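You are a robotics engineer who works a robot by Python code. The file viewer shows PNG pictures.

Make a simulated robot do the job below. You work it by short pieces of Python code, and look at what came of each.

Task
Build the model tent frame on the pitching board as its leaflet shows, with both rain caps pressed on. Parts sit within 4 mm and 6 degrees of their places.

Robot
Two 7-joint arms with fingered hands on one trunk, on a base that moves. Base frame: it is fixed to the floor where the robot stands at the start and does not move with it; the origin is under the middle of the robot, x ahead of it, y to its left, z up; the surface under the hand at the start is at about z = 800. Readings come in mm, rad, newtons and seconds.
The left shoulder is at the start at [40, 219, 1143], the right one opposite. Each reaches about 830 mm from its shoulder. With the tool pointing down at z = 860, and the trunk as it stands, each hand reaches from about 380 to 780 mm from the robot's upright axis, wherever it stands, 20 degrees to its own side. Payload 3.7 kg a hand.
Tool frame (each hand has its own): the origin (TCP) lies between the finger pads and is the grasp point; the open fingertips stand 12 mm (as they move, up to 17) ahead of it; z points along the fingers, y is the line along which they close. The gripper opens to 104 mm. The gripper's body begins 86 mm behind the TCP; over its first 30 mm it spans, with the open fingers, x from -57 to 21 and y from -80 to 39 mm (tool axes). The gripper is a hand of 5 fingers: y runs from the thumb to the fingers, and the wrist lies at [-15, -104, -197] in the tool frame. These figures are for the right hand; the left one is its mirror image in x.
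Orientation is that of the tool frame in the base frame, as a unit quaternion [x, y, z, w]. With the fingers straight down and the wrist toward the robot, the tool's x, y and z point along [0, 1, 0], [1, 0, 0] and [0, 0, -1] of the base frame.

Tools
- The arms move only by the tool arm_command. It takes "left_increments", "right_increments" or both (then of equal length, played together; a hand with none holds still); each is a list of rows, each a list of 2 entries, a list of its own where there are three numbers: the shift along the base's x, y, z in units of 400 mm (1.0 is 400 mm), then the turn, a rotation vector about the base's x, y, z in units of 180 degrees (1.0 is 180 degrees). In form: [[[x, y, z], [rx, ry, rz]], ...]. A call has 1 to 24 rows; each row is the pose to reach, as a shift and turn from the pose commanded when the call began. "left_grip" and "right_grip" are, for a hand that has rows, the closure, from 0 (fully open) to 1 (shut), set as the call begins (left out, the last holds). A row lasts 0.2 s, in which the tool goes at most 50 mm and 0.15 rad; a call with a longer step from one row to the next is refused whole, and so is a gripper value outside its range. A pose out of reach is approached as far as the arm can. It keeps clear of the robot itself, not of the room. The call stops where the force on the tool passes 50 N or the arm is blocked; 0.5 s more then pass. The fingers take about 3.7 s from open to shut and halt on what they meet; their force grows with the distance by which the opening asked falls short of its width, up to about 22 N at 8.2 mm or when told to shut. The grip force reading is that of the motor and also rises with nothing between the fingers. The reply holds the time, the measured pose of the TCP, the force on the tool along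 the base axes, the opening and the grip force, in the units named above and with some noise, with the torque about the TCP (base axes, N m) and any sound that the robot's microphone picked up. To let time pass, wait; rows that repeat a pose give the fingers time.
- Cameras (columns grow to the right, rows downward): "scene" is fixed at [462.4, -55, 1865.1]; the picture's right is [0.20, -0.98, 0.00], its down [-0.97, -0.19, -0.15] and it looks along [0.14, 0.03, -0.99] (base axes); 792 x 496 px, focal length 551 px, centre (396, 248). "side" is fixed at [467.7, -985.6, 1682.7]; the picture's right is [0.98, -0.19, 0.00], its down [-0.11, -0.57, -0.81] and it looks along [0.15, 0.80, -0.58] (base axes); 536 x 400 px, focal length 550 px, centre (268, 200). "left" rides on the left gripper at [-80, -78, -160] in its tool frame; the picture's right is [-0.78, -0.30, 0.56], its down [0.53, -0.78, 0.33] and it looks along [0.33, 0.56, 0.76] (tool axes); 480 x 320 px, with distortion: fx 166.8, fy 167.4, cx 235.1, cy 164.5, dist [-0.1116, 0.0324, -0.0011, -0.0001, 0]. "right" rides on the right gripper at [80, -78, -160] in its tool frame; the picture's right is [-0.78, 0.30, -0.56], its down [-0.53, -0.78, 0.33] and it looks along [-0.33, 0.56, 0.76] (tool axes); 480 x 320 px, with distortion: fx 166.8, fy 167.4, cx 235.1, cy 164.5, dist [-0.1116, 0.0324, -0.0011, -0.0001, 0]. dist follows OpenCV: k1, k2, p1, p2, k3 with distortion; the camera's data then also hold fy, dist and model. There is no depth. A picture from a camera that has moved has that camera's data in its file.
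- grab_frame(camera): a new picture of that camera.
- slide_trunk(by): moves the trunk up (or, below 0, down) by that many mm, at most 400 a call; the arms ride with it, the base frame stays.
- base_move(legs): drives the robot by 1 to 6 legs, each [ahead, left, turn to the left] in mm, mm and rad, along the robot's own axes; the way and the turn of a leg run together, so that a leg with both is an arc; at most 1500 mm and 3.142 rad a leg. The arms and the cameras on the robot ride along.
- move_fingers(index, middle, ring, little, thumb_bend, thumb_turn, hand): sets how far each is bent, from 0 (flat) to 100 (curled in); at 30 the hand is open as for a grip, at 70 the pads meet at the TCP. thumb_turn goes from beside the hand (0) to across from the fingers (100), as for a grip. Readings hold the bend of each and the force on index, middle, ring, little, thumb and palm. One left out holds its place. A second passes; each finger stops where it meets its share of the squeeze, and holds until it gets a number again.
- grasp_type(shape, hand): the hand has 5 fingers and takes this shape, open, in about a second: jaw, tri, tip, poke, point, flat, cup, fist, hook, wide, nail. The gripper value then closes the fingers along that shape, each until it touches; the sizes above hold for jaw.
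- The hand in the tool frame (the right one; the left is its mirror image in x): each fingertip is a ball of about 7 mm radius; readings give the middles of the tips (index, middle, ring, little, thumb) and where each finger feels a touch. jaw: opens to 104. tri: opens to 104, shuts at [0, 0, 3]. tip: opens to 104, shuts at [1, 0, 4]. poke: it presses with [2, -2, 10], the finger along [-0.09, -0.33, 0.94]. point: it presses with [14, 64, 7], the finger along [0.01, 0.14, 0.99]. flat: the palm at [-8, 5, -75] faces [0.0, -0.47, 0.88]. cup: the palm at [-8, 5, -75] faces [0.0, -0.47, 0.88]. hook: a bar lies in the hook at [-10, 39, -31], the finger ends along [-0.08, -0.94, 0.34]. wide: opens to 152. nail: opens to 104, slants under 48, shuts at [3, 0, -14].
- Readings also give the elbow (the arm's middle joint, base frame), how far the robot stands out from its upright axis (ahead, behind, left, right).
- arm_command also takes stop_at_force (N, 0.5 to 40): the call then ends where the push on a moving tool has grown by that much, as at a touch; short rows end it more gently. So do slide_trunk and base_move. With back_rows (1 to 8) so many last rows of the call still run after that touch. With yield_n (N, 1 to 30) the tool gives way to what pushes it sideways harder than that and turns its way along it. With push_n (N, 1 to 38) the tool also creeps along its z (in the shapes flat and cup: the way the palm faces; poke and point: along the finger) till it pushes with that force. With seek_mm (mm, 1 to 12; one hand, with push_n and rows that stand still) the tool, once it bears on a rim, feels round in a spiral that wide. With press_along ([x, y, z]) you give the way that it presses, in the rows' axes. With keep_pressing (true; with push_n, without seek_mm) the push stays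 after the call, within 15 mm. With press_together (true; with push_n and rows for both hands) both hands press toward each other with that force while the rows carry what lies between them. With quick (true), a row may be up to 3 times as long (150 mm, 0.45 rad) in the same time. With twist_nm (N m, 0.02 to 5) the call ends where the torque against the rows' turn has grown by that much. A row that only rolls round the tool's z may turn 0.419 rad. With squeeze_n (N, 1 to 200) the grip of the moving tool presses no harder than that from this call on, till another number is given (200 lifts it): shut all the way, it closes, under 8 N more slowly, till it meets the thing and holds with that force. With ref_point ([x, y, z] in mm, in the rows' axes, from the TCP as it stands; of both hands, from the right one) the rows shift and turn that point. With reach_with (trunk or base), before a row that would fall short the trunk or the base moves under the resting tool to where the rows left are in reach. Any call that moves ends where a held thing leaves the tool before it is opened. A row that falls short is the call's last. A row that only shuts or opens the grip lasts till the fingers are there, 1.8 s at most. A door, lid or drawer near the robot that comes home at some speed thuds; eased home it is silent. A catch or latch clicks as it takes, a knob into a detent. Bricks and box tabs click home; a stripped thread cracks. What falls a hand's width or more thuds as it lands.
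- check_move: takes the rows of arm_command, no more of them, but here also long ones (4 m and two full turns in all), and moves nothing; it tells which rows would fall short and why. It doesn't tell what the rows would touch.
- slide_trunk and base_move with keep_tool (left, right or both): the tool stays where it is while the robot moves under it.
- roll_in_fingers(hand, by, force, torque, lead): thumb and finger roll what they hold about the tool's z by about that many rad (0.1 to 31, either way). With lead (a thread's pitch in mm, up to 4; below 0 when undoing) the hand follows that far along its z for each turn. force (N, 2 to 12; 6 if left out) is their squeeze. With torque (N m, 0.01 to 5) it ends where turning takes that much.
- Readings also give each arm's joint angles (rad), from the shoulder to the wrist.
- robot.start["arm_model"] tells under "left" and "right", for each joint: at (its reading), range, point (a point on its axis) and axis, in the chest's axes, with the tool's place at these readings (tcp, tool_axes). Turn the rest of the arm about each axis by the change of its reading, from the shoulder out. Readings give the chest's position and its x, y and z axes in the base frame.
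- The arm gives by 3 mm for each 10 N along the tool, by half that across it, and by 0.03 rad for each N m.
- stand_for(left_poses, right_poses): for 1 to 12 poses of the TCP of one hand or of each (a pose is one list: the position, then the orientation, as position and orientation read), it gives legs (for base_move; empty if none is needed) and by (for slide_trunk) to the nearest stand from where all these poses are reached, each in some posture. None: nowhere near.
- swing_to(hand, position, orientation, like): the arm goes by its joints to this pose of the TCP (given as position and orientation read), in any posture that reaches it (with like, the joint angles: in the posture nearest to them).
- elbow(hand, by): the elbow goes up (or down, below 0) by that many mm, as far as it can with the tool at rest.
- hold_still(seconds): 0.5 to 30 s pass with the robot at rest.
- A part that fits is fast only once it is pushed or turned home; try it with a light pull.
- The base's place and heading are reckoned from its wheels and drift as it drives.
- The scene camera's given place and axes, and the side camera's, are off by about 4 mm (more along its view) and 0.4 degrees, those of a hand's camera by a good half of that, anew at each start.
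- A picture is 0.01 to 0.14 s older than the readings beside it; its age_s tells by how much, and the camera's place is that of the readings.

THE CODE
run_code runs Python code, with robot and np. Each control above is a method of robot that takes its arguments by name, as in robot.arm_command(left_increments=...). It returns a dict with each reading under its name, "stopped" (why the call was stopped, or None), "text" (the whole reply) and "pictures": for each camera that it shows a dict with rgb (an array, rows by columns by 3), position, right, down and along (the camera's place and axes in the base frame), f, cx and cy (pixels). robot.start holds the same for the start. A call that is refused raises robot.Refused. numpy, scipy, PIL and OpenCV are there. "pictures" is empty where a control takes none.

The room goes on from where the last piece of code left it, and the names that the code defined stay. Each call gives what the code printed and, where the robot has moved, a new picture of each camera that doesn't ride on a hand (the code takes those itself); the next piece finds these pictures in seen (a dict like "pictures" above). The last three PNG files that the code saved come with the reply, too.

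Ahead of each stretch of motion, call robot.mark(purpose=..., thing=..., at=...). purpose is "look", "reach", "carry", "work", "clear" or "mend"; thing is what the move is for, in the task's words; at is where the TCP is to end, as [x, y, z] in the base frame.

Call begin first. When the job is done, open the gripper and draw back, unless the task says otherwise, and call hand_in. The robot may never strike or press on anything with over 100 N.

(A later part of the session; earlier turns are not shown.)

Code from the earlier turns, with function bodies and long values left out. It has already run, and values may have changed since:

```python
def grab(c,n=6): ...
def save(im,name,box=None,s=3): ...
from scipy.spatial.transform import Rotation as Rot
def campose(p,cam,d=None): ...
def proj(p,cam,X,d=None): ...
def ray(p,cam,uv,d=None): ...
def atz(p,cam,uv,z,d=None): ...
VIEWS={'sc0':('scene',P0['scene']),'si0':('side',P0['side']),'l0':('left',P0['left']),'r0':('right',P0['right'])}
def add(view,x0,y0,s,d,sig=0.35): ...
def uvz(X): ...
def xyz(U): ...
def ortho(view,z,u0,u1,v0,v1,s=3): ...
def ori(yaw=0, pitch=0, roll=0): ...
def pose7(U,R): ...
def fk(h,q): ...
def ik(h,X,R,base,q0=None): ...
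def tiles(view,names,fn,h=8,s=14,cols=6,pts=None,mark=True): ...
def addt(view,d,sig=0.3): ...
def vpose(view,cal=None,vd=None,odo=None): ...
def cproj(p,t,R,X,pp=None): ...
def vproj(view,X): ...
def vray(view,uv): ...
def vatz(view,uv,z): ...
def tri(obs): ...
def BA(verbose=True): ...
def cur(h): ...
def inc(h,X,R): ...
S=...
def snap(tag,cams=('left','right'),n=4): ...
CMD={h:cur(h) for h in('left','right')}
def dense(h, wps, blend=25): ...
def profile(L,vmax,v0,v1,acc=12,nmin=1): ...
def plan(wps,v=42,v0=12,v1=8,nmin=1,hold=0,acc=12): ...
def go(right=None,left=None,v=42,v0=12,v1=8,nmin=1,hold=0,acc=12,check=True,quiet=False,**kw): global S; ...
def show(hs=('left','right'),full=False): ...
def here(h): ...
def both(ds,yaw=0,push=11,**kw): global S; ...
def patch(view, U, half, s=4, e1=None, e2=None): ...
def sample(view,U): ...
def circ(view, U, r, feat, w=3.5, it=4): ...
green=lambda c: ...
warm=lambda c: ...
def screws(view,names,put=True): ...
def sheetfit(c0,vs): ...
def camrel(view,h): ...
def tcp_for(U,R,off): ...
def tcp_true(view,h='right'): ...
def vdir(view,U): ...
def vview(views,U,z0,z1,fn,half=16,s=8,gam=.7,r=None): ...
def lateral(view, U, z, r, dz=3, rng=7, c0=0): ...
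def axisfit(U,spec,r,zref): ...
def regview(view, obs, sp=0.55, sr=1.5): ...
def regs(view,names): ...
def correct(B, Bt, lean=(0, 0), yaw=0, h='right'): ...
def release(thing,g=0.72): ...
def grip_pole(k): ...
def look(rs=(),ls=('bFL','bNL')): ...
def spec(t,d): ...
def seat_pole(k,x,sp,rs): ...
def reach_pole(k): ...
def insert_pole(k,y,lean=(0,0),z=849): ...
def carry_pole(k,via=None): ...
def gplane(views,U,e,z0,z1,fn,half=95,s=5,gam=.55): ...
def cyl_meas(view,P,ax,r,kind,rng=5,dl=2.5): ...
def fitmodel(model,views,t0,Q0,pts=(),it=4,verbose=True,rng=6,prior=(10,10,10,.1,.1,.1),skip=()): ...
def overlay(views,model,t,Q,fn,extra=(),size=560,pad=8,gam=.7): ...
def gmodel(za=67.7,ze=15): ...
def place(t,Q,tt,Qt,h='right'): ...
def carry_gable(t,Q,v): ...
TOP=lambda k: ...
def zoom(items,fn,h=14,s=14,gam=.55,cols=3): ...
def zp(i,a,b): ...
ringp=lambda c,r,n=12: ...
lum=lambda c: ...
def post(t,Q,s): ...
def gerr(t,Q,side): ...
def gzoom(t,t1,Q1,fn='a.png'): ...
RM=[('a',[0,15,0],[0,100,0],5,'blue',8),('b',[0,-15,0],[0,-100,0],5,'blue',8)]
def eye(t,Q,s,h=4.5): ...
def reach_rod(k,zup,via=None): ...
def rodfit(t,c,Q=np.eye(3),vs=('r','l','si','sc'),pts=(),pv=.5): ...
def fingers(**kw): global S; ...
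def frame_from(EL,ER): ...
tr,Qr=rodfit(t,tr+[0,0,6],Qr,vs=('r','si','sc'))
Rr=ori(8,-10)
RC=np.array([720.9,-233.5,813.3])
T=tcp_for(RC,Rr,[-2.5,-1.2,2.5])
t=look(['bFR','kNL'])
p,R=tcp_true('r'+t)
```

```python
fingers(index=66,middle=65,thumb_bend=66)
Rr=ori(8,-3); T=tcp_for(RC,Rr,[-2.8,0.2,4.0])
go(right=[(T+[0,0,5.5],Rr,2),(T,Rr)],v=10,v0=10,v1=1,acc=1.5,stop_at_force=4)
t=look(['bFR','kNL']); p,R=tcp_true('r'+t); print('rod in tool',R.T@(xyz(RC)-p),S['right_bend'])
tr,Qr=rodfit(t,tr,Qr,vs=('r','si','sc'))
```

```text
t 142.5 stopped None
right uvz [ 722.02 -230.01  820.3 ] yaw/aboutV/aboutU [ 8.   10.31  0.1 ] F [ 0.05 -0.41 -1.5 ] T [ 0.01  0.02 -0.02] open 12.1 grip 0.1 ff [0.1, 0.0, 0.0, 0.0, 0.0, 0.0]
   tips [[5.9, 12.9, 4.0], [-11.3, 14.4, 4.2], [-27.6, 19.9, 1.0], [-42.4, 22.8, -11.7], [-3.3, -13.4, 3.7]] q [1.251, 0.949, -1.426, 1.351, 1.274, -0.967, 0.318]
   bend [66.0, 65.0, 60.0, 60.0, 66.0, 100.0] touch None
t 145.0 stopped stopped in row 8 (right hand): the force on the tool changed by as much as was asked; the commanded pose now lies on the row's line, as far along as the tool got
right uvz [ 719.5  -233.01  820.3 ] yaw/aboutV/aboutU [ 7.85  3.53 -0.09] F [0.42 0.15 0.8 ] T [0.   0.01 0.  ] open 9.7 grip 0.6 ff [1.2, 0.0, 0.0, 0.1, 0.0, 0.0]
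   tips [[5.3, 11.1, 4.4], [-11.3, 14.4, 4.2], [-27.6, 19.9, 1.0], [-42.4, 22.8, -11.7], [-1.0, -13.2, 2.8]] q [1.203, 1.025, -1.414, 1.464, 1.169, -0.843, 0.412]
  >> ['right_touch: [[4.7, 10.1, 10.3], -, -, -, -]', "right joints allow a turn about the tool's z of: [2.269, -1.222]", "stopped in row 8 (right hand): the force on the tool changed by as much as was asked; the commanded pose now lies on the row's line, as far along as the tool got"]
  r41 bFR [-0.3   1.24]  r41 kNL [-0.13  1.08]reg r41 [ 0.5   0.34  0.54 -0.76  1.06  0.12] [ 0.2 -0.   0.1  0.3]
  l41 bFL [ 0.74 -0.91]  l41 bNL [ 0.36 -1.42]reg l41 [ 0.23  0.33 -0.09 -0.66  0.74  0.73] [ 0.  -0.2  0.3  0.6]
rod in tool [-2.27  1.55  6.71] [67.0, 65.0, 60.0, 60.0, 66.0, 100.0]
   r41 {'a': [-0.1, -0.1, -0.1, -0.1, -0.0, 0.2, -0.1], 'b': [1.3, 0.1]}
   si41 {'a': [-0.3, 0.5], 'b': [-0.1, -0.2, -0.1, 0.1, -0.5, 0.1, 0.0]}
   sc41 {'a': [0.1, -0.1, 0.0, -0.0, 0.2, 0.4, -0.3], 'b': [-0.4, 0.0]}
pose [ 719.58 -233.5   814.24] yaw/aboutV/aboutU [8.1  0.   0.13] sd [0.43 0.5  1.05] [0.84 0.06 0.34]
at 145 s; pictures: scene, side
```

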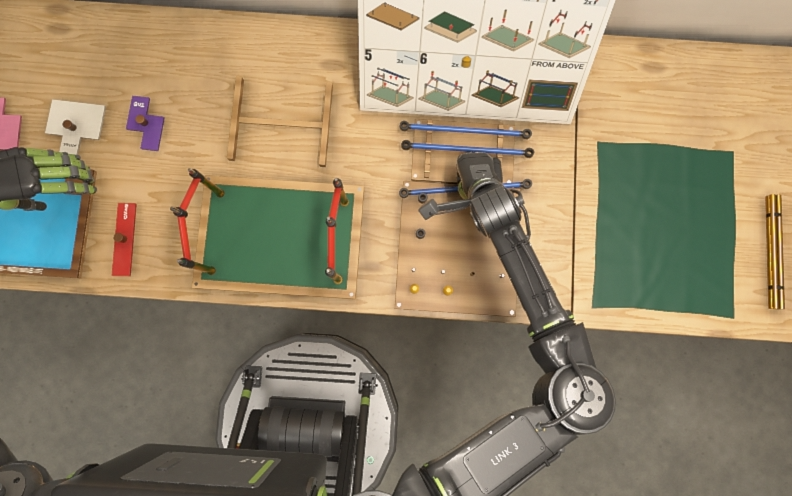

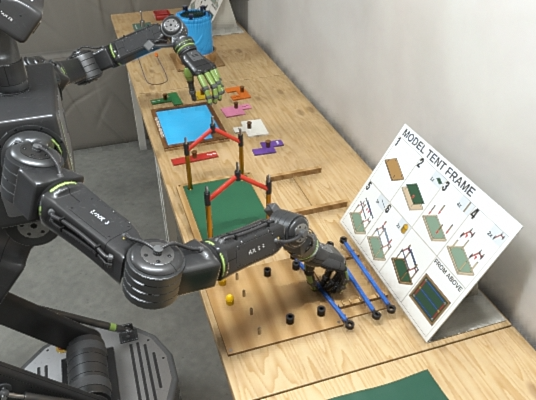

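```python
fingers(index=70,middle=69,thumb_bend=70.5)
t=look(['bFR','kNL']); p,R=tcp_true('r'+t)
tr,Qr=rodfit(t,tr,Qr,vs=('r','si','sc')); print('rod in tool',R.T@(xyz(tr)-p))
```

```text
t 146.4 stopped None
right uvz [ 721.19 -231.72  818.7 ] yaw/aboutV/aboutU [ 8.02  3.53 -0.09] F [3.25 0.17 1.4 ] T [-0.   -0.02  0.03] open 7.7 grip 3.8 ff [2.0, 4.0, 0.1, 0.0, 3.0, 0.0]
   tips [[5.1, 9.9, 5.7], [-12.2, 9.8, 4.8], [-27.6, 19.9, 1.0], [-42.4, 22.8, -11.7], [-3.3, -11.0, 4.2]] q [1.203, 1.025, -1.414, 1.464, 1.171, -0.843, 0.408]
   bend [67.0, 67.0, 60.0, 60.0, 69.0, 100.0] touch [[5.0, 5.0, 6.7], [-8.3, 6.1, 10.3], None, None, [-3.3, -4.7, 6.2]]
  r42 bFR [1.06 1.35]  r42 kNL [1.49 0.43]reg r42 [-0.59  0.77  0.62 -1.28 -0.09 -0.54] [ 0.3  0.2 -1.   0.2]
  l42 bFL [ 0.98 -0.73]  l42 bNL [ 0.3  -1.13]reg l42 [ 0.25  0.25  0.   -0.48  0.78  0.56] [ 0.4 -0.3  0.   0.5]
   r42 {'a': [0.2, -0.0, 0.1, 0.0, 0.1, 0.3, 0.6, -0.1], 'b': [0.3, 0.1]}
   si42 {'a': [-1.5, -0.4, 0.3, -0.8], 'b': [0.1, -0.3, 0.0, 0.2, -0.4, 0.0, 0.1]}
   sc42 {'a': [-0.3, -0.2, -0.1, -0.2, 0.1, -0.0, -0.2], 'b': [-0.1, -0.2]}
pose [ 720.32 -233.5   813.83] yaw/aboutV/aboutU [ 7.52  0.   -0.12] sd [0.42 0.5  1.02] [0.8  0.06 0.32]
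rod in tool [-1.94  0.05  7.25]
at 146 s; pictures: scene, side
```

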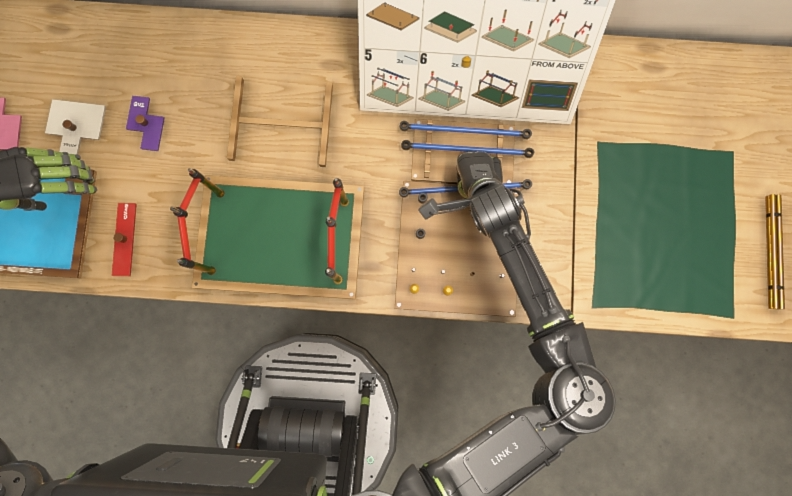

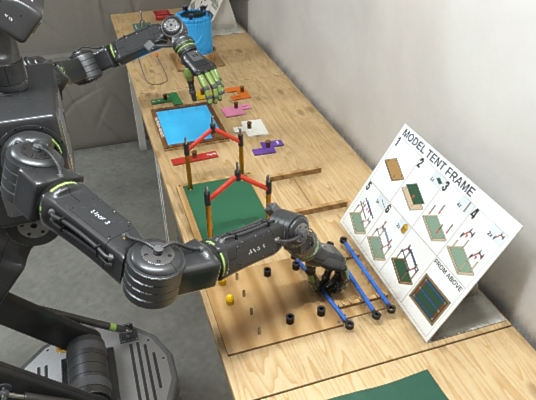

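```python
go(right=[(here('right')+[0,0,14],None)],v=4,v0=1.5,v1=3,acc=1,check=False)
print(S['right_bend'])
t=look(['bFR','kNL']); p,R=tcp_true('r'+t)
tr,Qr=rodfit(t,tr+[0,0,10],Qr,vs=('r','si','sc')); print('rod in tool',R.T@(xyz(tr)-p))
save((VIEWS['r'+t][1]['rgb']/255)**.7*255,'a.png',(100,100,300,260),6)
```

```text
t 147.7 stopped stopped in row 5 (right hand): the held thing left the tool; the commanded pose is now the measured one
right uvz [ 718.81 -234.43  832.2 ] yaw/aboutV/aboutU [ 7.76  3.53 -0.1 ] F [-0.03 -0.2   0.2 ] T [ 0.01  0.02 -0.03] open 1.1 grip 0.1 ff [0.0, 0.0, 0.0, 0.0, 0.0, 0.0]
   tips [[6.0, 6.8, 4.0], [-12.1, 9.6, 3.7], [-27.6, 19.9, 1.0], [-42.4, 22.8, -11.7], [-1.5, -8.0, 2.8]] q [1.22, 1.037, -1.403, 1.482, 1.182, -0.873, 0.405]
  >> ["right joints allow a turn about the tool's z of: [2.443, -1.396]", 'stopped in row 5 (right hand): the held thing left the tool; the commanded pose is now the measured one']
[70.0, 69.0, 60.0, 60.0, 71.0, 100.0]
  r43 kNL [0.53 1.03]reg r43 [ 0.26  0.66  0.2  -0.93  0.5  -0.27] [0.2 0.5]
  l43 bFL [ 1.02 -1.09]  l43 bNL [ 0.36 -1.33]reg l43 [ 0.27  0.32 -0.04 -0.73  0.86  0.58] [ 0.3 -0.1  0.1  0.5]
   r43 {'a': [-0.4, -0.1, -0.1, -0.1, -0.1, 0.2, 0.5, -0.1], 'b': [0.5, -0.1]}
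   si43 {'a': [-1.7, -0.4, 0.0, 1.0, 0.6], 'b': [0.6, 0.1, -0.1, -0.2, -0.0, -0.1, -0.1, -0.5]}
   sc43 {'a': [-0.1, 0.2, -0.1, -0.0, -0.1, 0.2, 0.3, -0.1], 'b': [-0.9]}
pose [ 717.91 -233.5   813.56] yaw/aboutV/aboutU [6.79 0.   0.03] sd [0.55 0.5  1.24] [1.11 0.06 0.48]
rod in tool [-0.29  1.11 18.76]
at 148 s; pictures: scene, side, a.png
```

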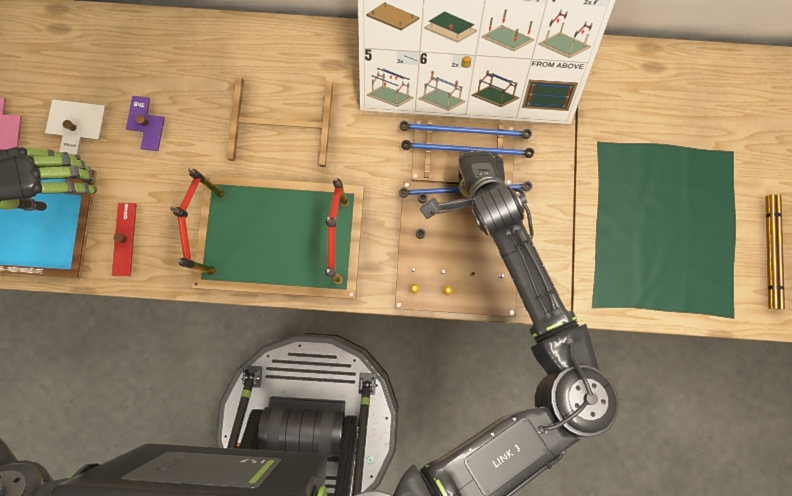

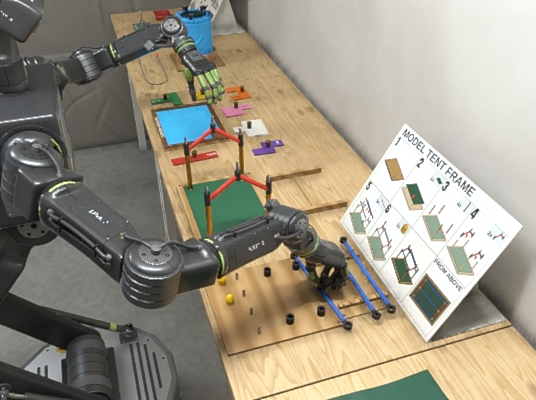

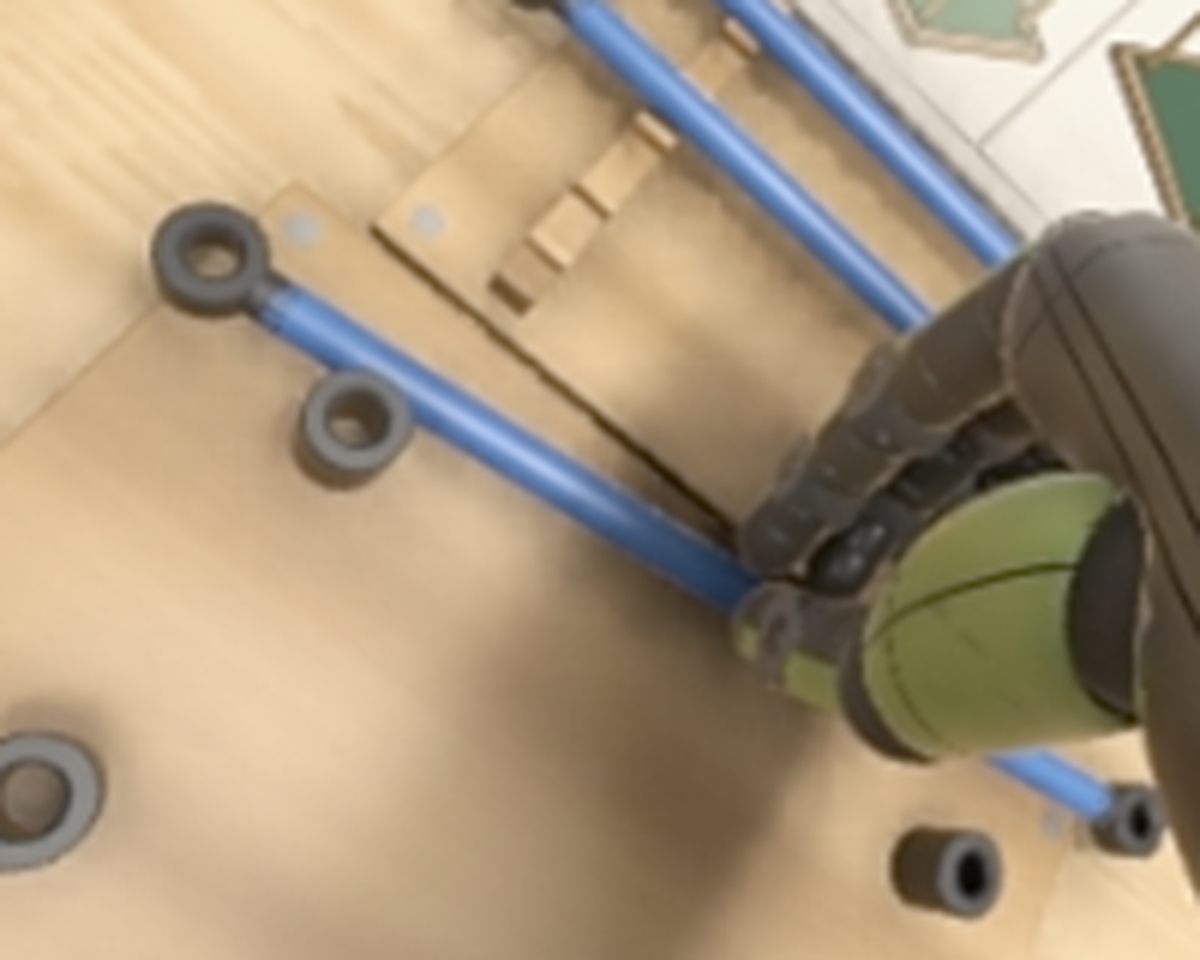

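```python
RC=np.array([718.3,-233.5,813.3]); Rr=ori(6.8)
T=tcp_for([RC[0],RC[1],840],Rr,[3,0,0])
go(right=[(T,Rr)],v=10,v0=8,v1=6)
S=robot.grasp_type(shape='nail',hand='right'); show(['right']); print(S['right_bend'])
go(right=[(T+[0,0,-6],Rr)],nmin=12,right_grip=0.8,check=False); print(S['right_bend'])
t=look(['bFR','kNL']); p,R=tcp_true('r'+t)
tr,Qr=rodfit(t,tr,Qr,vs=('r','si','sc')); print('rod in tool',R.T@(xyz(tr)-p))
save((VIEWS['r'+t][1]['rgb']/255)**.6*255,'a.png',(100,100,300,260),6)
save((VIEWS['si'+t][1]['rgb']/255)**.6*255,'b.png',(270,220,380,330),8)
```

```text
t 148.8 stopped None
right uvz [ 718.35 -234.87  839.6 ] yaw/aboutV/aboutU [6.94 0.   0.  ] F [ 0.1  -0.01 -0.1 ] T [-0.02  0.03 -0.04] open 0.9 grip 0.1 ff [0.0, 0.0, 0.1, 0.1, 0.1, 0.0]
   tips [[6.0, 6.8, 4.0], [-10.9, 9.2, 3.8], [-27.6, 19.9, 1.0], [-42.4, 22.8, -11.7], [-1.5, -8.0, 2.8]] q [1.204, 1.079, -1.389, 1.543, 1.122, -0.826, 0.471]
  >> ["right joints allow a turn about the tool's z of: [2.443, -1.571]"]
t 149.7 stopped None
right uvz [ 718.12 -235.04  839.4 ] yaw/aboutV/aboutU [6.94 0.   0.  ] F [-0.4   0.05  0.  ] T [-0.01  0.01  0.01] open 89.8 grip 0.0 ff [0.1, 0.1, 0.1, 0.1, 0.0, 0.1]
   tips [[-0.2, 58.0, 2.1], [-9.4, -4.5, -46.7], [-24.8, -8.8, -51.3], [-35.8, -7.4, -57.9], [0.3, -59.2, 2.3]] q [1.204, 1.079, -1.389, 1.543, 1.124, -0.826, 0.471]
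[32.0, 92.0, 93.0, 93.0, 35.0, 98.0]
t 153.8 stopped None
right uvz [ 720.04 -235.8   834.1 ] yaw/aboutV/aboutU [7.1 0.  0. ] F [-0.2   0.03  0.4 ] T [-0.   -0.01 -0.02] open 20.5 grip 0.0 ff [0.0, 0.0, 0.0, 0.1, 0.1, 0.0]
   tips [[3.4, 18.2, -13.5], [-9.6, -4.1, -47.4], [-25.2, -6.7, -55.5], [-36.5, -8.3, -61.4], [2.5, -18.2, -15.0]] q [1.194, 1.073, -1.391, 1.536, 1.117, -0.813, 0.473]
  >> ["right joints allow a turn about the tool's z of: [2.443, -1.571]"]
[72.0, 93.0, 95.0, 96.0, 50.0, 100.0]
  r44 bFR [-0.81  0.06]  r44 kNL [-0.9   0.68]reg r44 [ 0.8  -0.12 -0.09  0.14  0.69  0.51] [-0.1 -0.3  0.8  0.3]
  l44 bFL [ 0.97 -1.06]  l44 bNL [ 0.49 -1.32]reg l44 [ 0.28  0.31 -0.1  -0.7   0.92  0.57] [ 0.1 -0.   0.3  0.4]
   r44 {'a': [-0.2, -0.2, -0.1, -0.0, -0.0, 0.4, -0.0], 'b': [-0.0]}
   si44 {'a': [-0.1, 0.8, -0.1], 'b': [0.4, 0.1, -0.2, -0.2, 0.0, 0.1, 0.1, -0.3]}
   sc44 {'a': [-0.0, -0.0, -0.1, -0.0, -0.1, 0.3, 0.3, -0.2], 'b': [0.3, -0.4]}
pose [ 717.87 -233.5   813.77] yaw/aboutV/aboutU [ 6.69  0.   -0.26] sd [0.44 0.5  1.  ] [0.86 0.06 0.37]
rod in tool [ 0.97 -0.14 21.22]
at 154 s; pictures: scene, side, a.png, b.png
```

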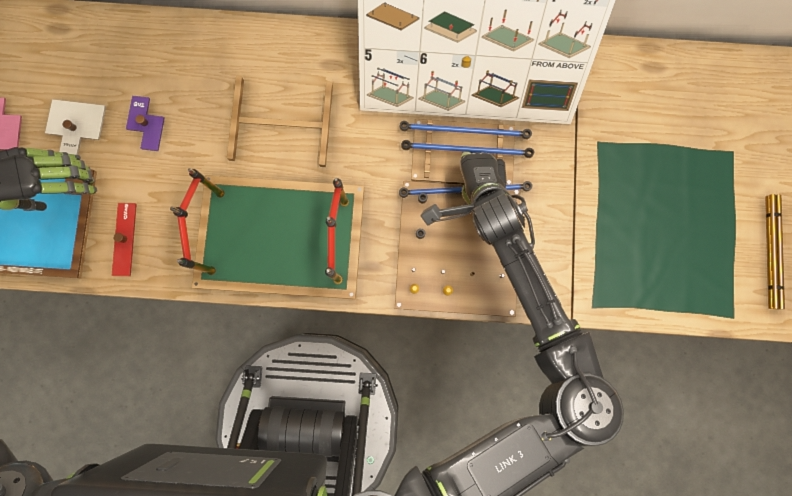

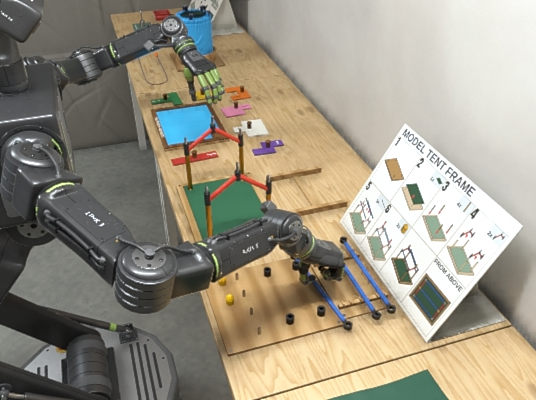

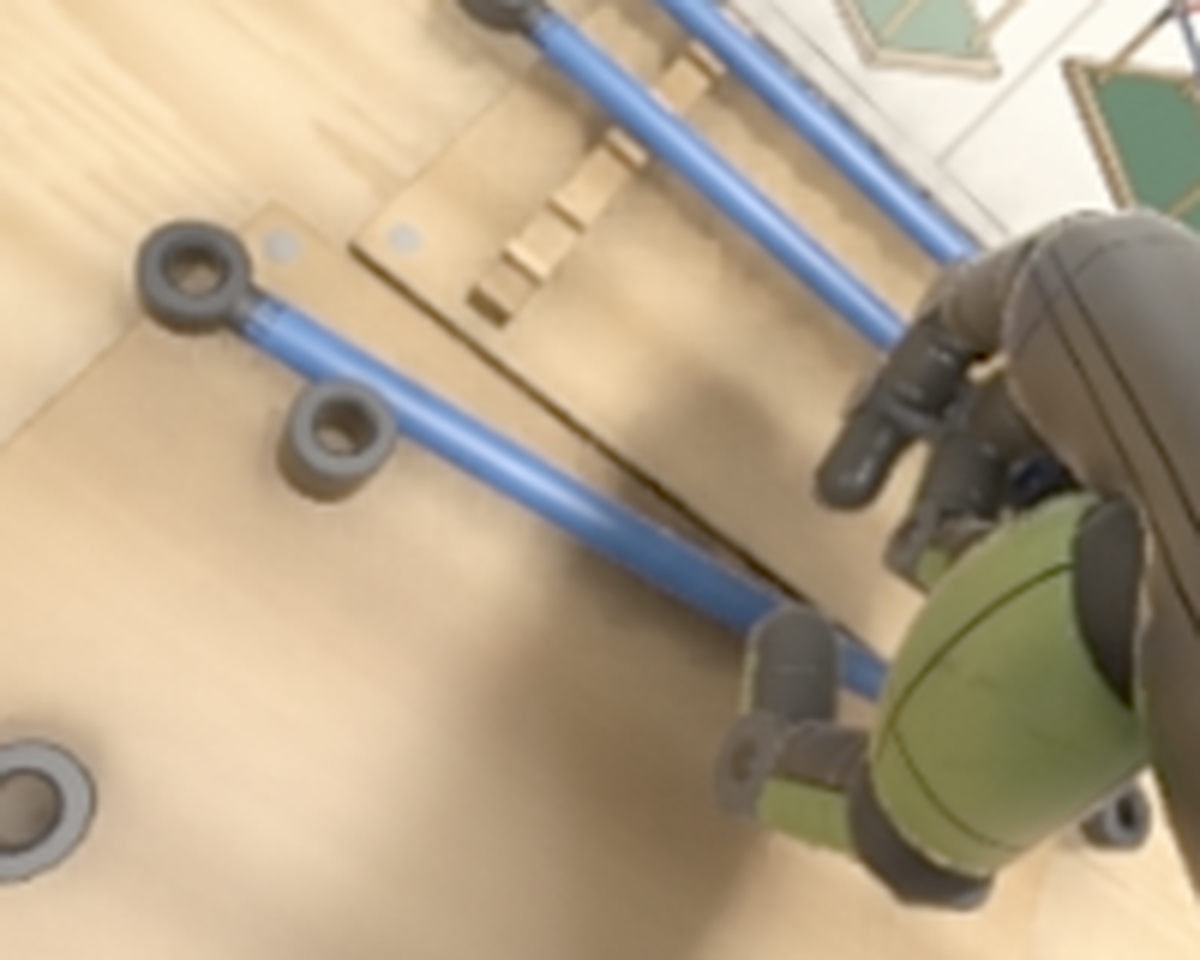

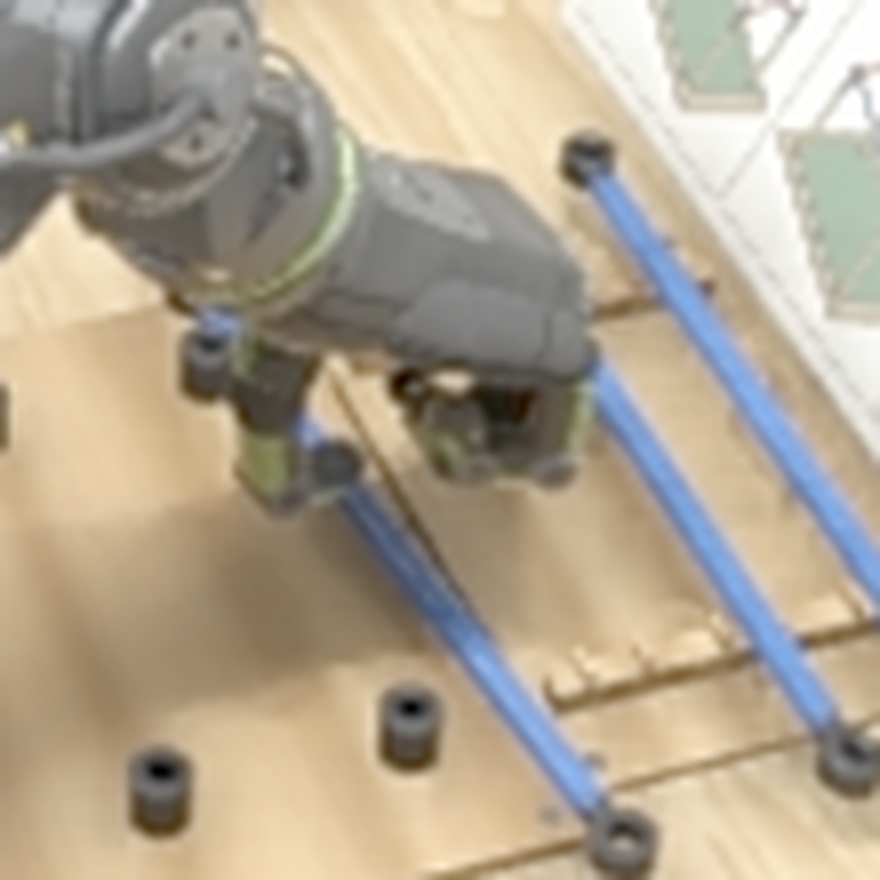

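```python
darkf=lambda c:c[...,0]+c[...,2]
def eyes(t,tr,Qr,l):
    out=[]
    for v,s in l:
        uv,U,r,e=circ(v+t,tr+Qr@[0,s*120,0],9.6,lambda c:c[...,0],3); d=Qr.T@(U-tr)-[0,s*120,0]; print('  eye',v,s,d,'r %.1f e %.2f'%(r,e)); out.append((v+t,[0,s*120,0],uv,.35))
    return out
pe=eyes(t,tr,Qr,[('r',1),('sc',1),('sc',-1)])
tr,Qr=fitmodel(RM,[v+t for v in('r','si','sc')],np.r_[tr[:2],813.3],Qr,prior=(10,10,.2,.002,.001,.1),pts=pe,verbose=False); print(tr,Rot.from_matrix(Qr).as_euler('zyx',degrees=True))
p,R=tcp_true('r'+t); print(uvz(p)-here('right'))
CMD['right']=((CMD['right'][0]+p)/2,CMD['right'][1])
T=tcp_for([tr[0],tr[1],805],Rr,[3,0.5,0])
go(right=[(T+[0,0,12],Rr,3),(T,Rr)],v=7,v0=7,v1=3,acc=2,right_grip=0.83,stop_at_force=3)
go(right=[(here('right'),None)],nmin=4,push_n=3,check=False)
t=look(['bFR','kNL']); p,R=tcp_true('r'+t); print('rod in tool',R.T@(xyz(tr)-p))
save((VIEWS['r'+t][1]['rgb']/255)**.5*255,'a.png',(120,100,320,260),6)
```

```text
eye r 1 [ 0.12 -2.25 -0.01] r 10.7 e 0.55
  eye sc 1 [-0.67 -2.06 -0.01] r 9.8 e 0.23
  eye sc -1 [ 0.02 -1.24 -0.01] r 10.0 e 0.32
[ 718.3  -235.51  813.31] [ 6.71  0.   -0.25]
[-0.49  2.02  0.99]
t 155.5 stopped None
right uvz [ 716.69 -239.69  805.1 ] yaw/aboutV/aboutU [ 7.1  -0.09  0.07] F [ 0.07 -0.21 -0.4 ] T [-0.01  0.    0.01] open 18.7 grip 0.0 ff [0.0, 0.0, 0.1, 0.1, 0.0, 0.0]
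   tips [[2.9, 16.2, -13.7], [-9.6, -4.1, -47.4], [-25.2, -6.7, -55.5], [-36.3, -8.1, -61.6], [1.1, -17.3, -14.8]] q [1.136, 1.058, -1.4, 1.496, 1.087, -0.747, 0.476]
  >> ["right joints allow a turn about the tool's z of: [2.443, -1.396]"]
t 156.8 stopped None
right uvz [ 717.16 -239.25  801.  ] yaw/aboutV/aboutU [6.94 0.   0.  ] F [ 0.2  -0.73  1.9 ] T [ 0.03 -0.01 -0.02] open 18.7 grip 0.1 ff [2.0, 0.1, 0.0, 0.0, 0.0, 0.0]
   tips [[2.9, 16.2, -13.7], [-9.6, -4.1, -47.4], [-25.2, -6.7, -55.5], [-36.3, -8.1, -61.6], [1.1, -17.3, -14.8]] q [1.127, 1.052, -1.401, 1.489, 1.08, -0.737, 0.48]
  >> ['left_mean force: [-0.12, -0.11, 0.2]', 'right_mean force: [0.07, -0.05, 0.28]', 'right_touch: [[7.6, 13.2, -6.7], -, -, -, -]', "right joints allow a turn about the tool's z of: [2.443, -1.396]"]
  r45 bFR [-0.4   0.11]  r45 kNL [-0.48  0.94]reg r45 [ 0.94  0.3  -0.37 -0.2   0.27  0.39] [-0.2 -0.3  0.9  0.7]
  l45 bFL [ 0.77 -0.97]  l45 bNL [ 0.33 -1.2 ]reg l45 [ 0.22  0.3  -0.07 -0.68  0.71  0.53] [ 0.1 -0.   0.2  0.4]
rod in tool [  1.74   1.62 -12.52]
at 157 s; pictures: scene, side, a.png
```

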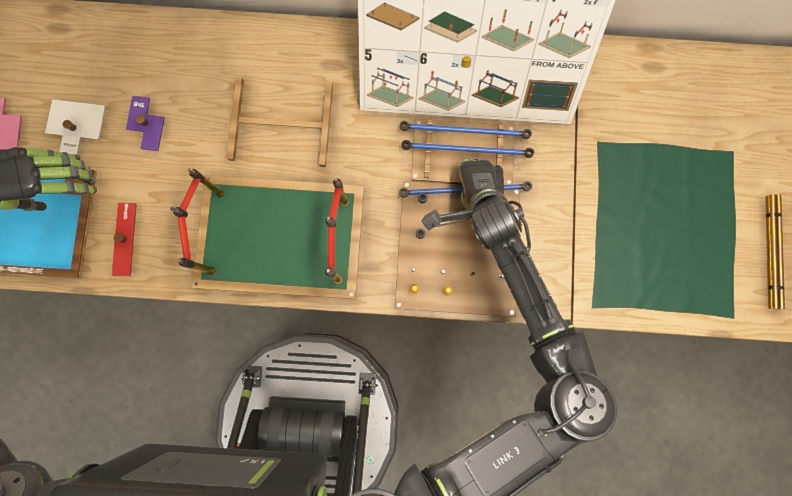

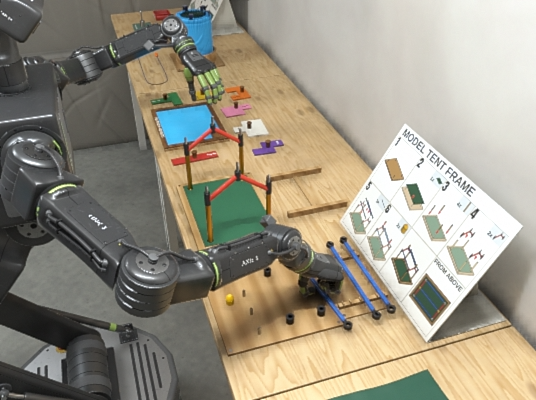

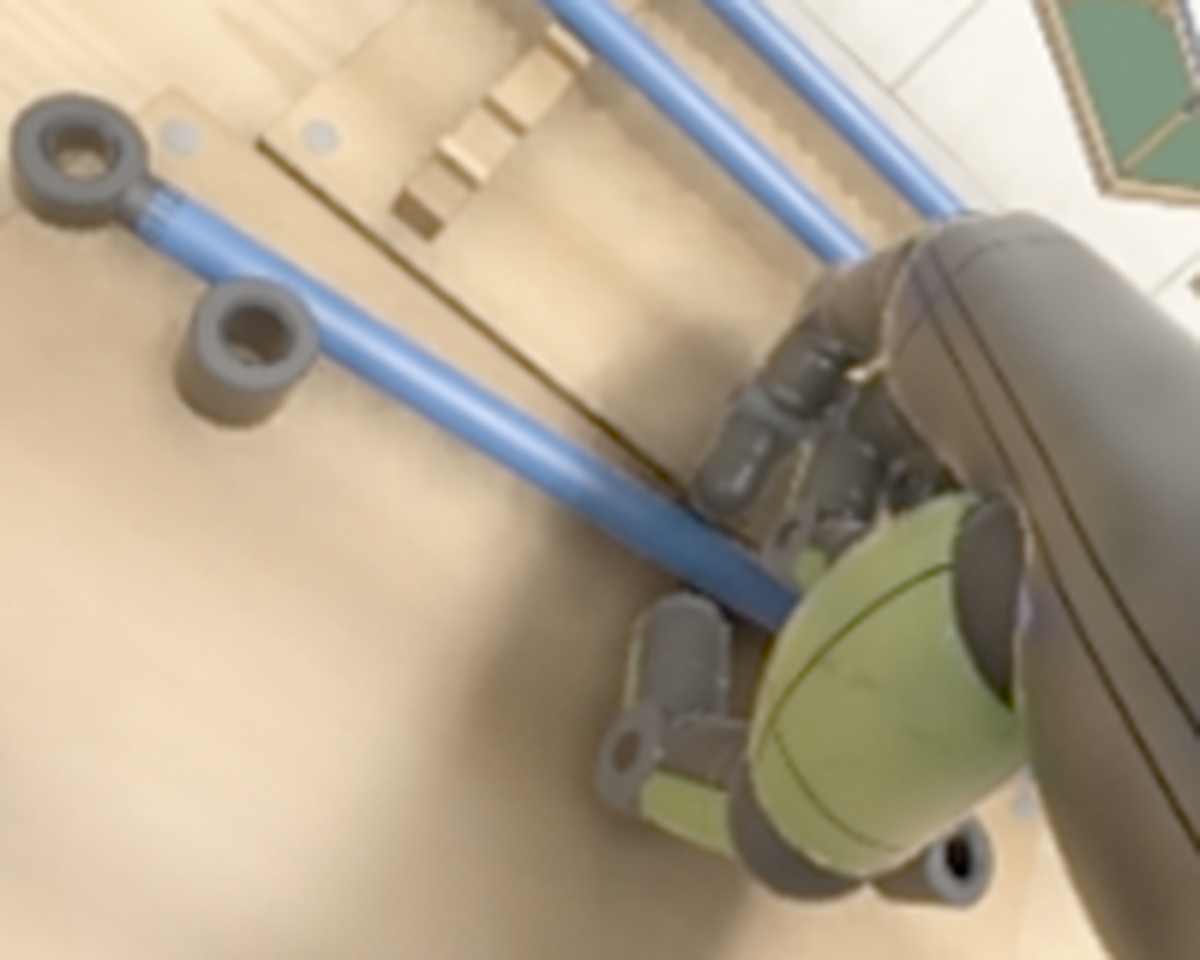

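```python
go(right=[(here('right'),None)],nmin=1,push_n=3,right_grip=1.0,squeeze_n=5,check=False); print(S['right_bend'])
t=look(['bFR','kNL']); p,R=tcp_true('r'+t)
tr,Qr=rodfit(t,tr,Qr,vs=('r','si','sc')); print('rod in tool',R.T@(xyz(tr)-p))
save((VIEWS['r'+t][1]['rgb']/255)**.5*255,'a.png',(120,100,320,260),6)
```

```text
t 158.1 stopped None
right uvz [ 717.06 -239.24  801.  ] yaw/aboutV/aboutU [6.94 0.   0.  ] F [ 1.08 -0.95  2.5 ] T [-0.02 -0.02 -0.03] open 6.9 grip 4.7 ff [5.1, 0.0, 0.0, 0.0, 2.5, 0.0]
   tips [[4.1, 8.5, -14.1], [-8.0, -4.0, -51.5], [-25.2, -7.8, -60.1], [-36.2, -7.5, -64.2], [3.0, -11.8, -16.9]] q [1.127, 1.052, -1.401, 1.489, 1.08, -0.737, 0.48]
  >> ['right_touch: [[6.5, 7.7, -11.1], -, -, -, [2.6, -6.0, -13.5]]', "right joints allow a turn about the tool's z of: [2.443, -1.396]"]
[75.0, 96.0, 98.0, 99.0, 50.0, 100.0]
  r46 bFR [-0.45  0.17]  r46 kNL [-0.47  0.81]reg r46 [ 0.8   0.2  -0.21 -0.2   0.36  0.44] [-0.1 -0.3  0.7  0.6]
  l46 bFL [ 0.88 -1.2 ]  l46 bNL [ 0.33 -1.35]reg l46 [ 0.24  0.34 -0.07 -0.84  0.78  0.54] [0.2 0.  0.2 0.4]
   r46 {'a': [-0.1, -0.1, -0.1, -0.1, -0.0, 0.2, 0.0]}
   si46 {'a': [-0.1], 'b': [-0.1, -0.4, -0.5, -0.2, 0.0, 0.5]}
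   sc46 {'a': [0.1, 0.0, -0.1, -0.2, -0.1, 0.1, 0.4, -0.2], 'b': [-0.4, -0.1, 0.4]}
pose [ 715.91 -235.51  813.38] yaw/aboutV/aboutU [ 5.16  0.01 -0.13] sd [0.4 0.5 0.9] [0.78 0.06 0.34]
rod in tool [  1.93  -0.84 -12.78]
at 158 s; pictures: scene, side, a.png
```

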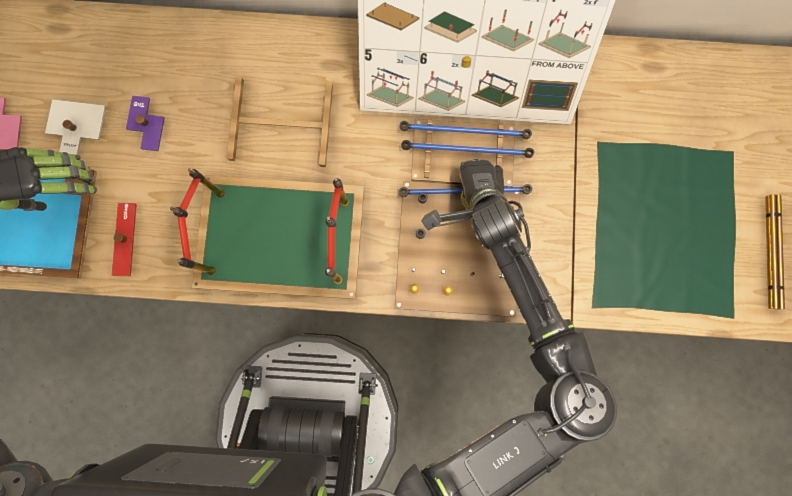

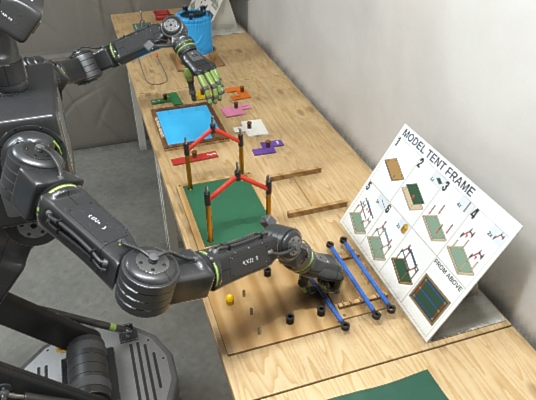

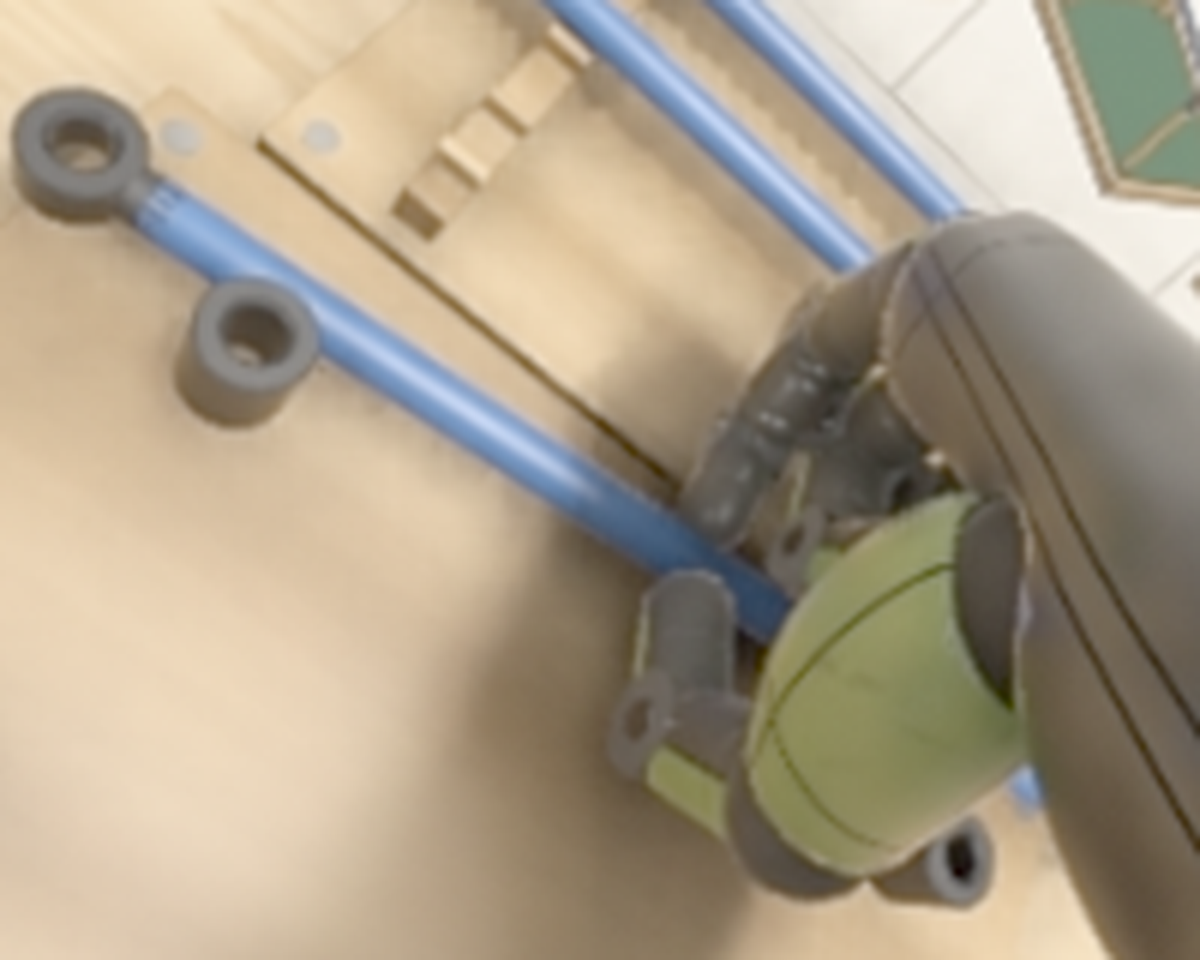

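```python
go(right=[(here('right')+[2,0,22],None)],v=8,v0=8,v1=6,check=False); print(S['right_bend'])
t=look(['bFR','kNL','tFL']); p,R=tcp_true('r'+t)
save((VIEWS['r'+t][1]['rgb']/255)**.5*255,'a.png',(100,80,320,260),5)
save((VIEWS['si'+t][1]['rgb']/255)**.6*255,'b.png',(270,220,380,340),7)
try:
    tr,Qr=rodfit(t,tr+[2,0,20],Qr,vs=('r','si','sc')); print('rod in tool',R.T@(xyz(tr)-p))
except Exception as e: print(e)
```

```text
t 159.4 stopped None
right uvz [ 719.09 -238.4   821.5 ] yaw/aboutV/aboutU [6.94 0.   0.  ] F [0.76 0.4  1.3 ] T [0.02 0.01 0.03] open 4.7 grip 5.6 ff [3.3, 0.0, 0.0, 0.0, 3.3, 0.1]
   tips [[3.6, 7.7, -13.2], [-7.9, -2.8, -57.5], [-24.4, -4.8, -63.8], [-36.6, -5.5, -68.9], [2.1, -12.0, -15.6]] q [1.159, 1.066, -1.382, 1.513, 1.107, -0.785, 0.463]
  >> ['right_touch: [[3.7, 2.6, -11.5], -, -, -, [3.0, -6.3, -12.9]]', "right joints allow a turn about the tool's z of: [2.443, -1.396]"]
[75.0, 100.0, 100.0, 100.0, 50.0, 100.0]
  r47 bFR [0.28 0.76]  r47 kNL [0.74 0.66]  r47 tFL [0.96 0.44]reg r47 [-0.16  0.49  0.27 -1.4   0.05  0.65] [ 0.6 -0.6  0.3  0.5 -1.5  0.6]
  l47 bFL [ 0.88 -1.1 ]  l47 bNL [ 0.44 -1.26]reg l47 [ 0.25  0.31 -0.1  -0.73  0.84  0.51] [0.1 0.  0.3 0.4]
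   r47 {'a': [-0.1, -0.0, 0.1, 0.3, 0.0, -0.1, 0.1, 0.0]}
   si47 {'a': [-0.3, 0.1], 'b': [0.1, 0.5, 0.2, 0.1, 0.1, -0.3, -0.4]}
   sc47 {'a': [0.2, -0.1, -0.0, 0.0, 0.1, -0.1, -0.0, -0.1], 'b': [-0.2, 0.1, 0.1]}
pose [ 716.3  -235.51  834.  ] yaw/aboutV/aboutU [ 7.41 -0.02 -1.2 ] sd [0.35 0.5  0.76] [0.65 0.06 0.28]
rod in tool [  2.82  -1.61 -12.01]
at 159 s; pictures: scene, side, a.png, b.png
```

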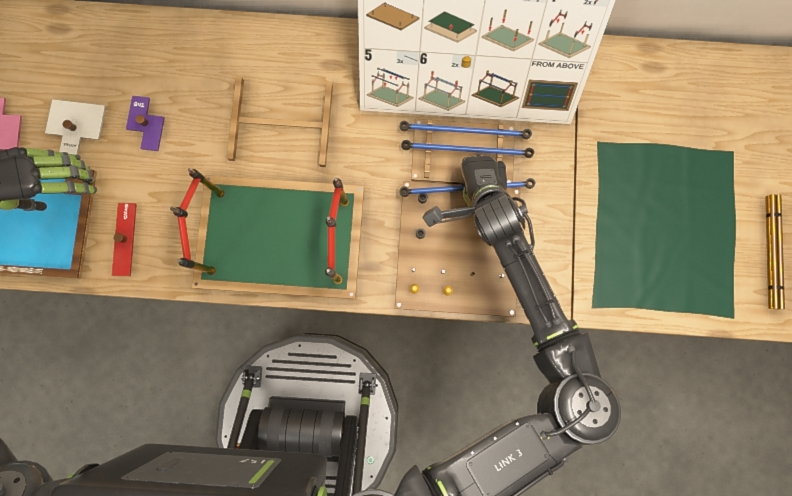

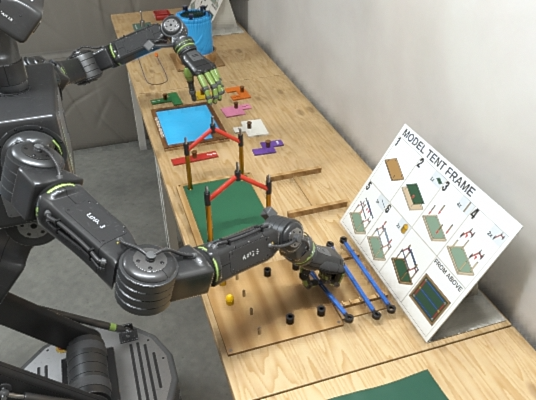

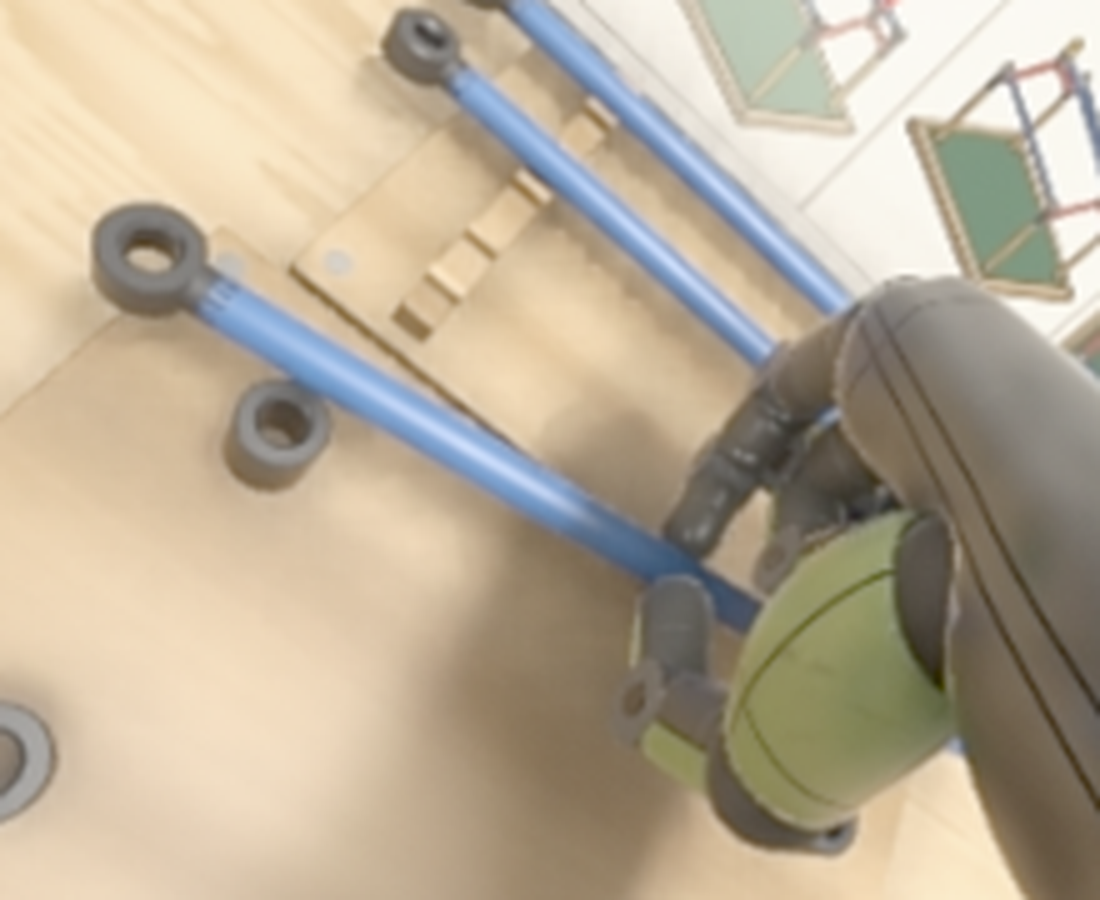

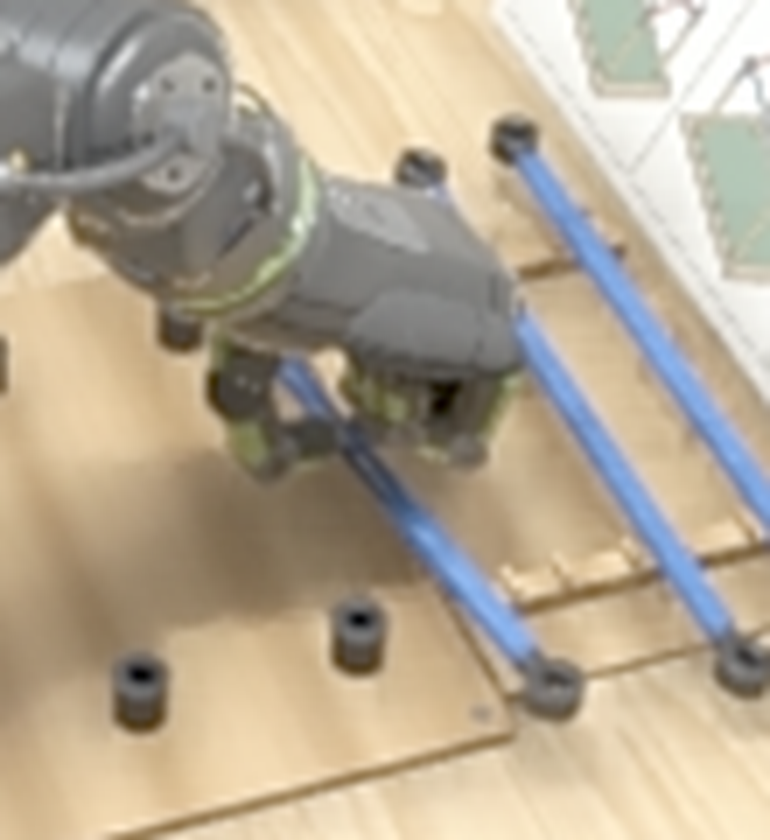

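```python
robot.mark(purpose='carry',thing='blue pole',at=xyz([679,114,956]).tolist())
go(right=[(here('right')+[-3,0,40],ori(0))],v=10,v0=4,v1=6,acc=3)
t=look(['bFR','kNL','tFL']); p,R=tcp_true('r'+t)
pe=eyes(t,tr+[-3,0,40],np.eye(3),[('r',1),('sc',1),('sc',-1)])
tr,Qr=rodfit(t,tr+[-3,0,40],np.eye(3),vs=('r','si','sc'),pts=pe,pv=5); print('rod in tool',R.T@(xyz(tr)-p),R.T@xyz(Qr[:,1]))
save(np.vstack([(VIEWS[v][1]['rgb'][105:215,105:275]/255)**.5*255 for v in('r47','r'+t)]),'a.png',None,6)
```

```text
t 161.0 stopped None
right uvz [ 716.07 -237.59  860.3 ] yaw/aboutV/aboutU [0.1  0.15 0.17] F [ 1.09 -0.15 -0.4 ] T [ 0.05 -0.01 -0.01] open 4.3 grip 4.3 ff [4.0, 0.0, 0.0, 0.0, 4.0, 0.0]
   tips [[3.6, 7.7, -13.2], [-7.9, -2.8, -57.5], [-24.4, -4.8, -63.8], [-36.6, -5.5, -68.9], [3.0, -12.0, -14.9]] q [1.213, 1.087, -1.346, 1.597, 1.038, -0.93, 0.637]
  >> ['right_touch: [[3.9, 3.9, -12.0], -, -, -, [3.0, -5.9, -13.4]]', "right joints allow a turn about the tool's z of: [2.443, -1.745]"]
  r48 bFR [-0.16  0.28]  r48 tFL [0.06 0.32]reg r48 [ 0.12  0.07  0.14 -0.32  0.32  0.26] [ 0.2 -0.3 -0.1  0.4]
  l48 bFL [ 0.93 -1.01]  l48 bNL [ 0.37 -1.29]reg l48 [ 0.26  0.31 -0.06 -0.68  0.82  0.57] [ 0.2 -0.1  0.2  0.5]
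  eye r 1 [-0.74 -0.93  0.  ] r 10.9 e 0.67
  eye sc 1 [-0.33 -0.21  0.  ] r 9.9 e 0.24
  eye sc -1 [2.79 1.05 0.  ] r 10.0 e 0.37
   r48 {'a': [-0.0, 0.0, 0.0, 0.1, 0.1, -0.1, -0.0, -0.0], 'b': [-0.1], 'pt': [-0.1, 0.1]}
   si48 {'a': [0.7, -0.1, -0.5], 'b': [0.4, 0.1, 0.2, 0.1, -0.0, -0.1, -0.1, -0.3]}
   sc48 {'a': [-0.0, -0.0, -0.1, -0.1, -0.1, 0.2, 0.1, -0.3], 'b': [-0.0, -0.1, 0.1], 'pt': [-0.0, -0.0, 0.2, -0.1]}
pose [ 715.5  -235.68  870.97] yaw/aboutV/aboutU [0.86 0.   0.25] sd [0.34 0.37 0.8 ] [0.63 0.06 0.26]
rod in tool [  1.86  -0.98 -10.24] [ 1.   -0.01 -0.  ]
at 161 s; pictures: scene, side, a.png
```

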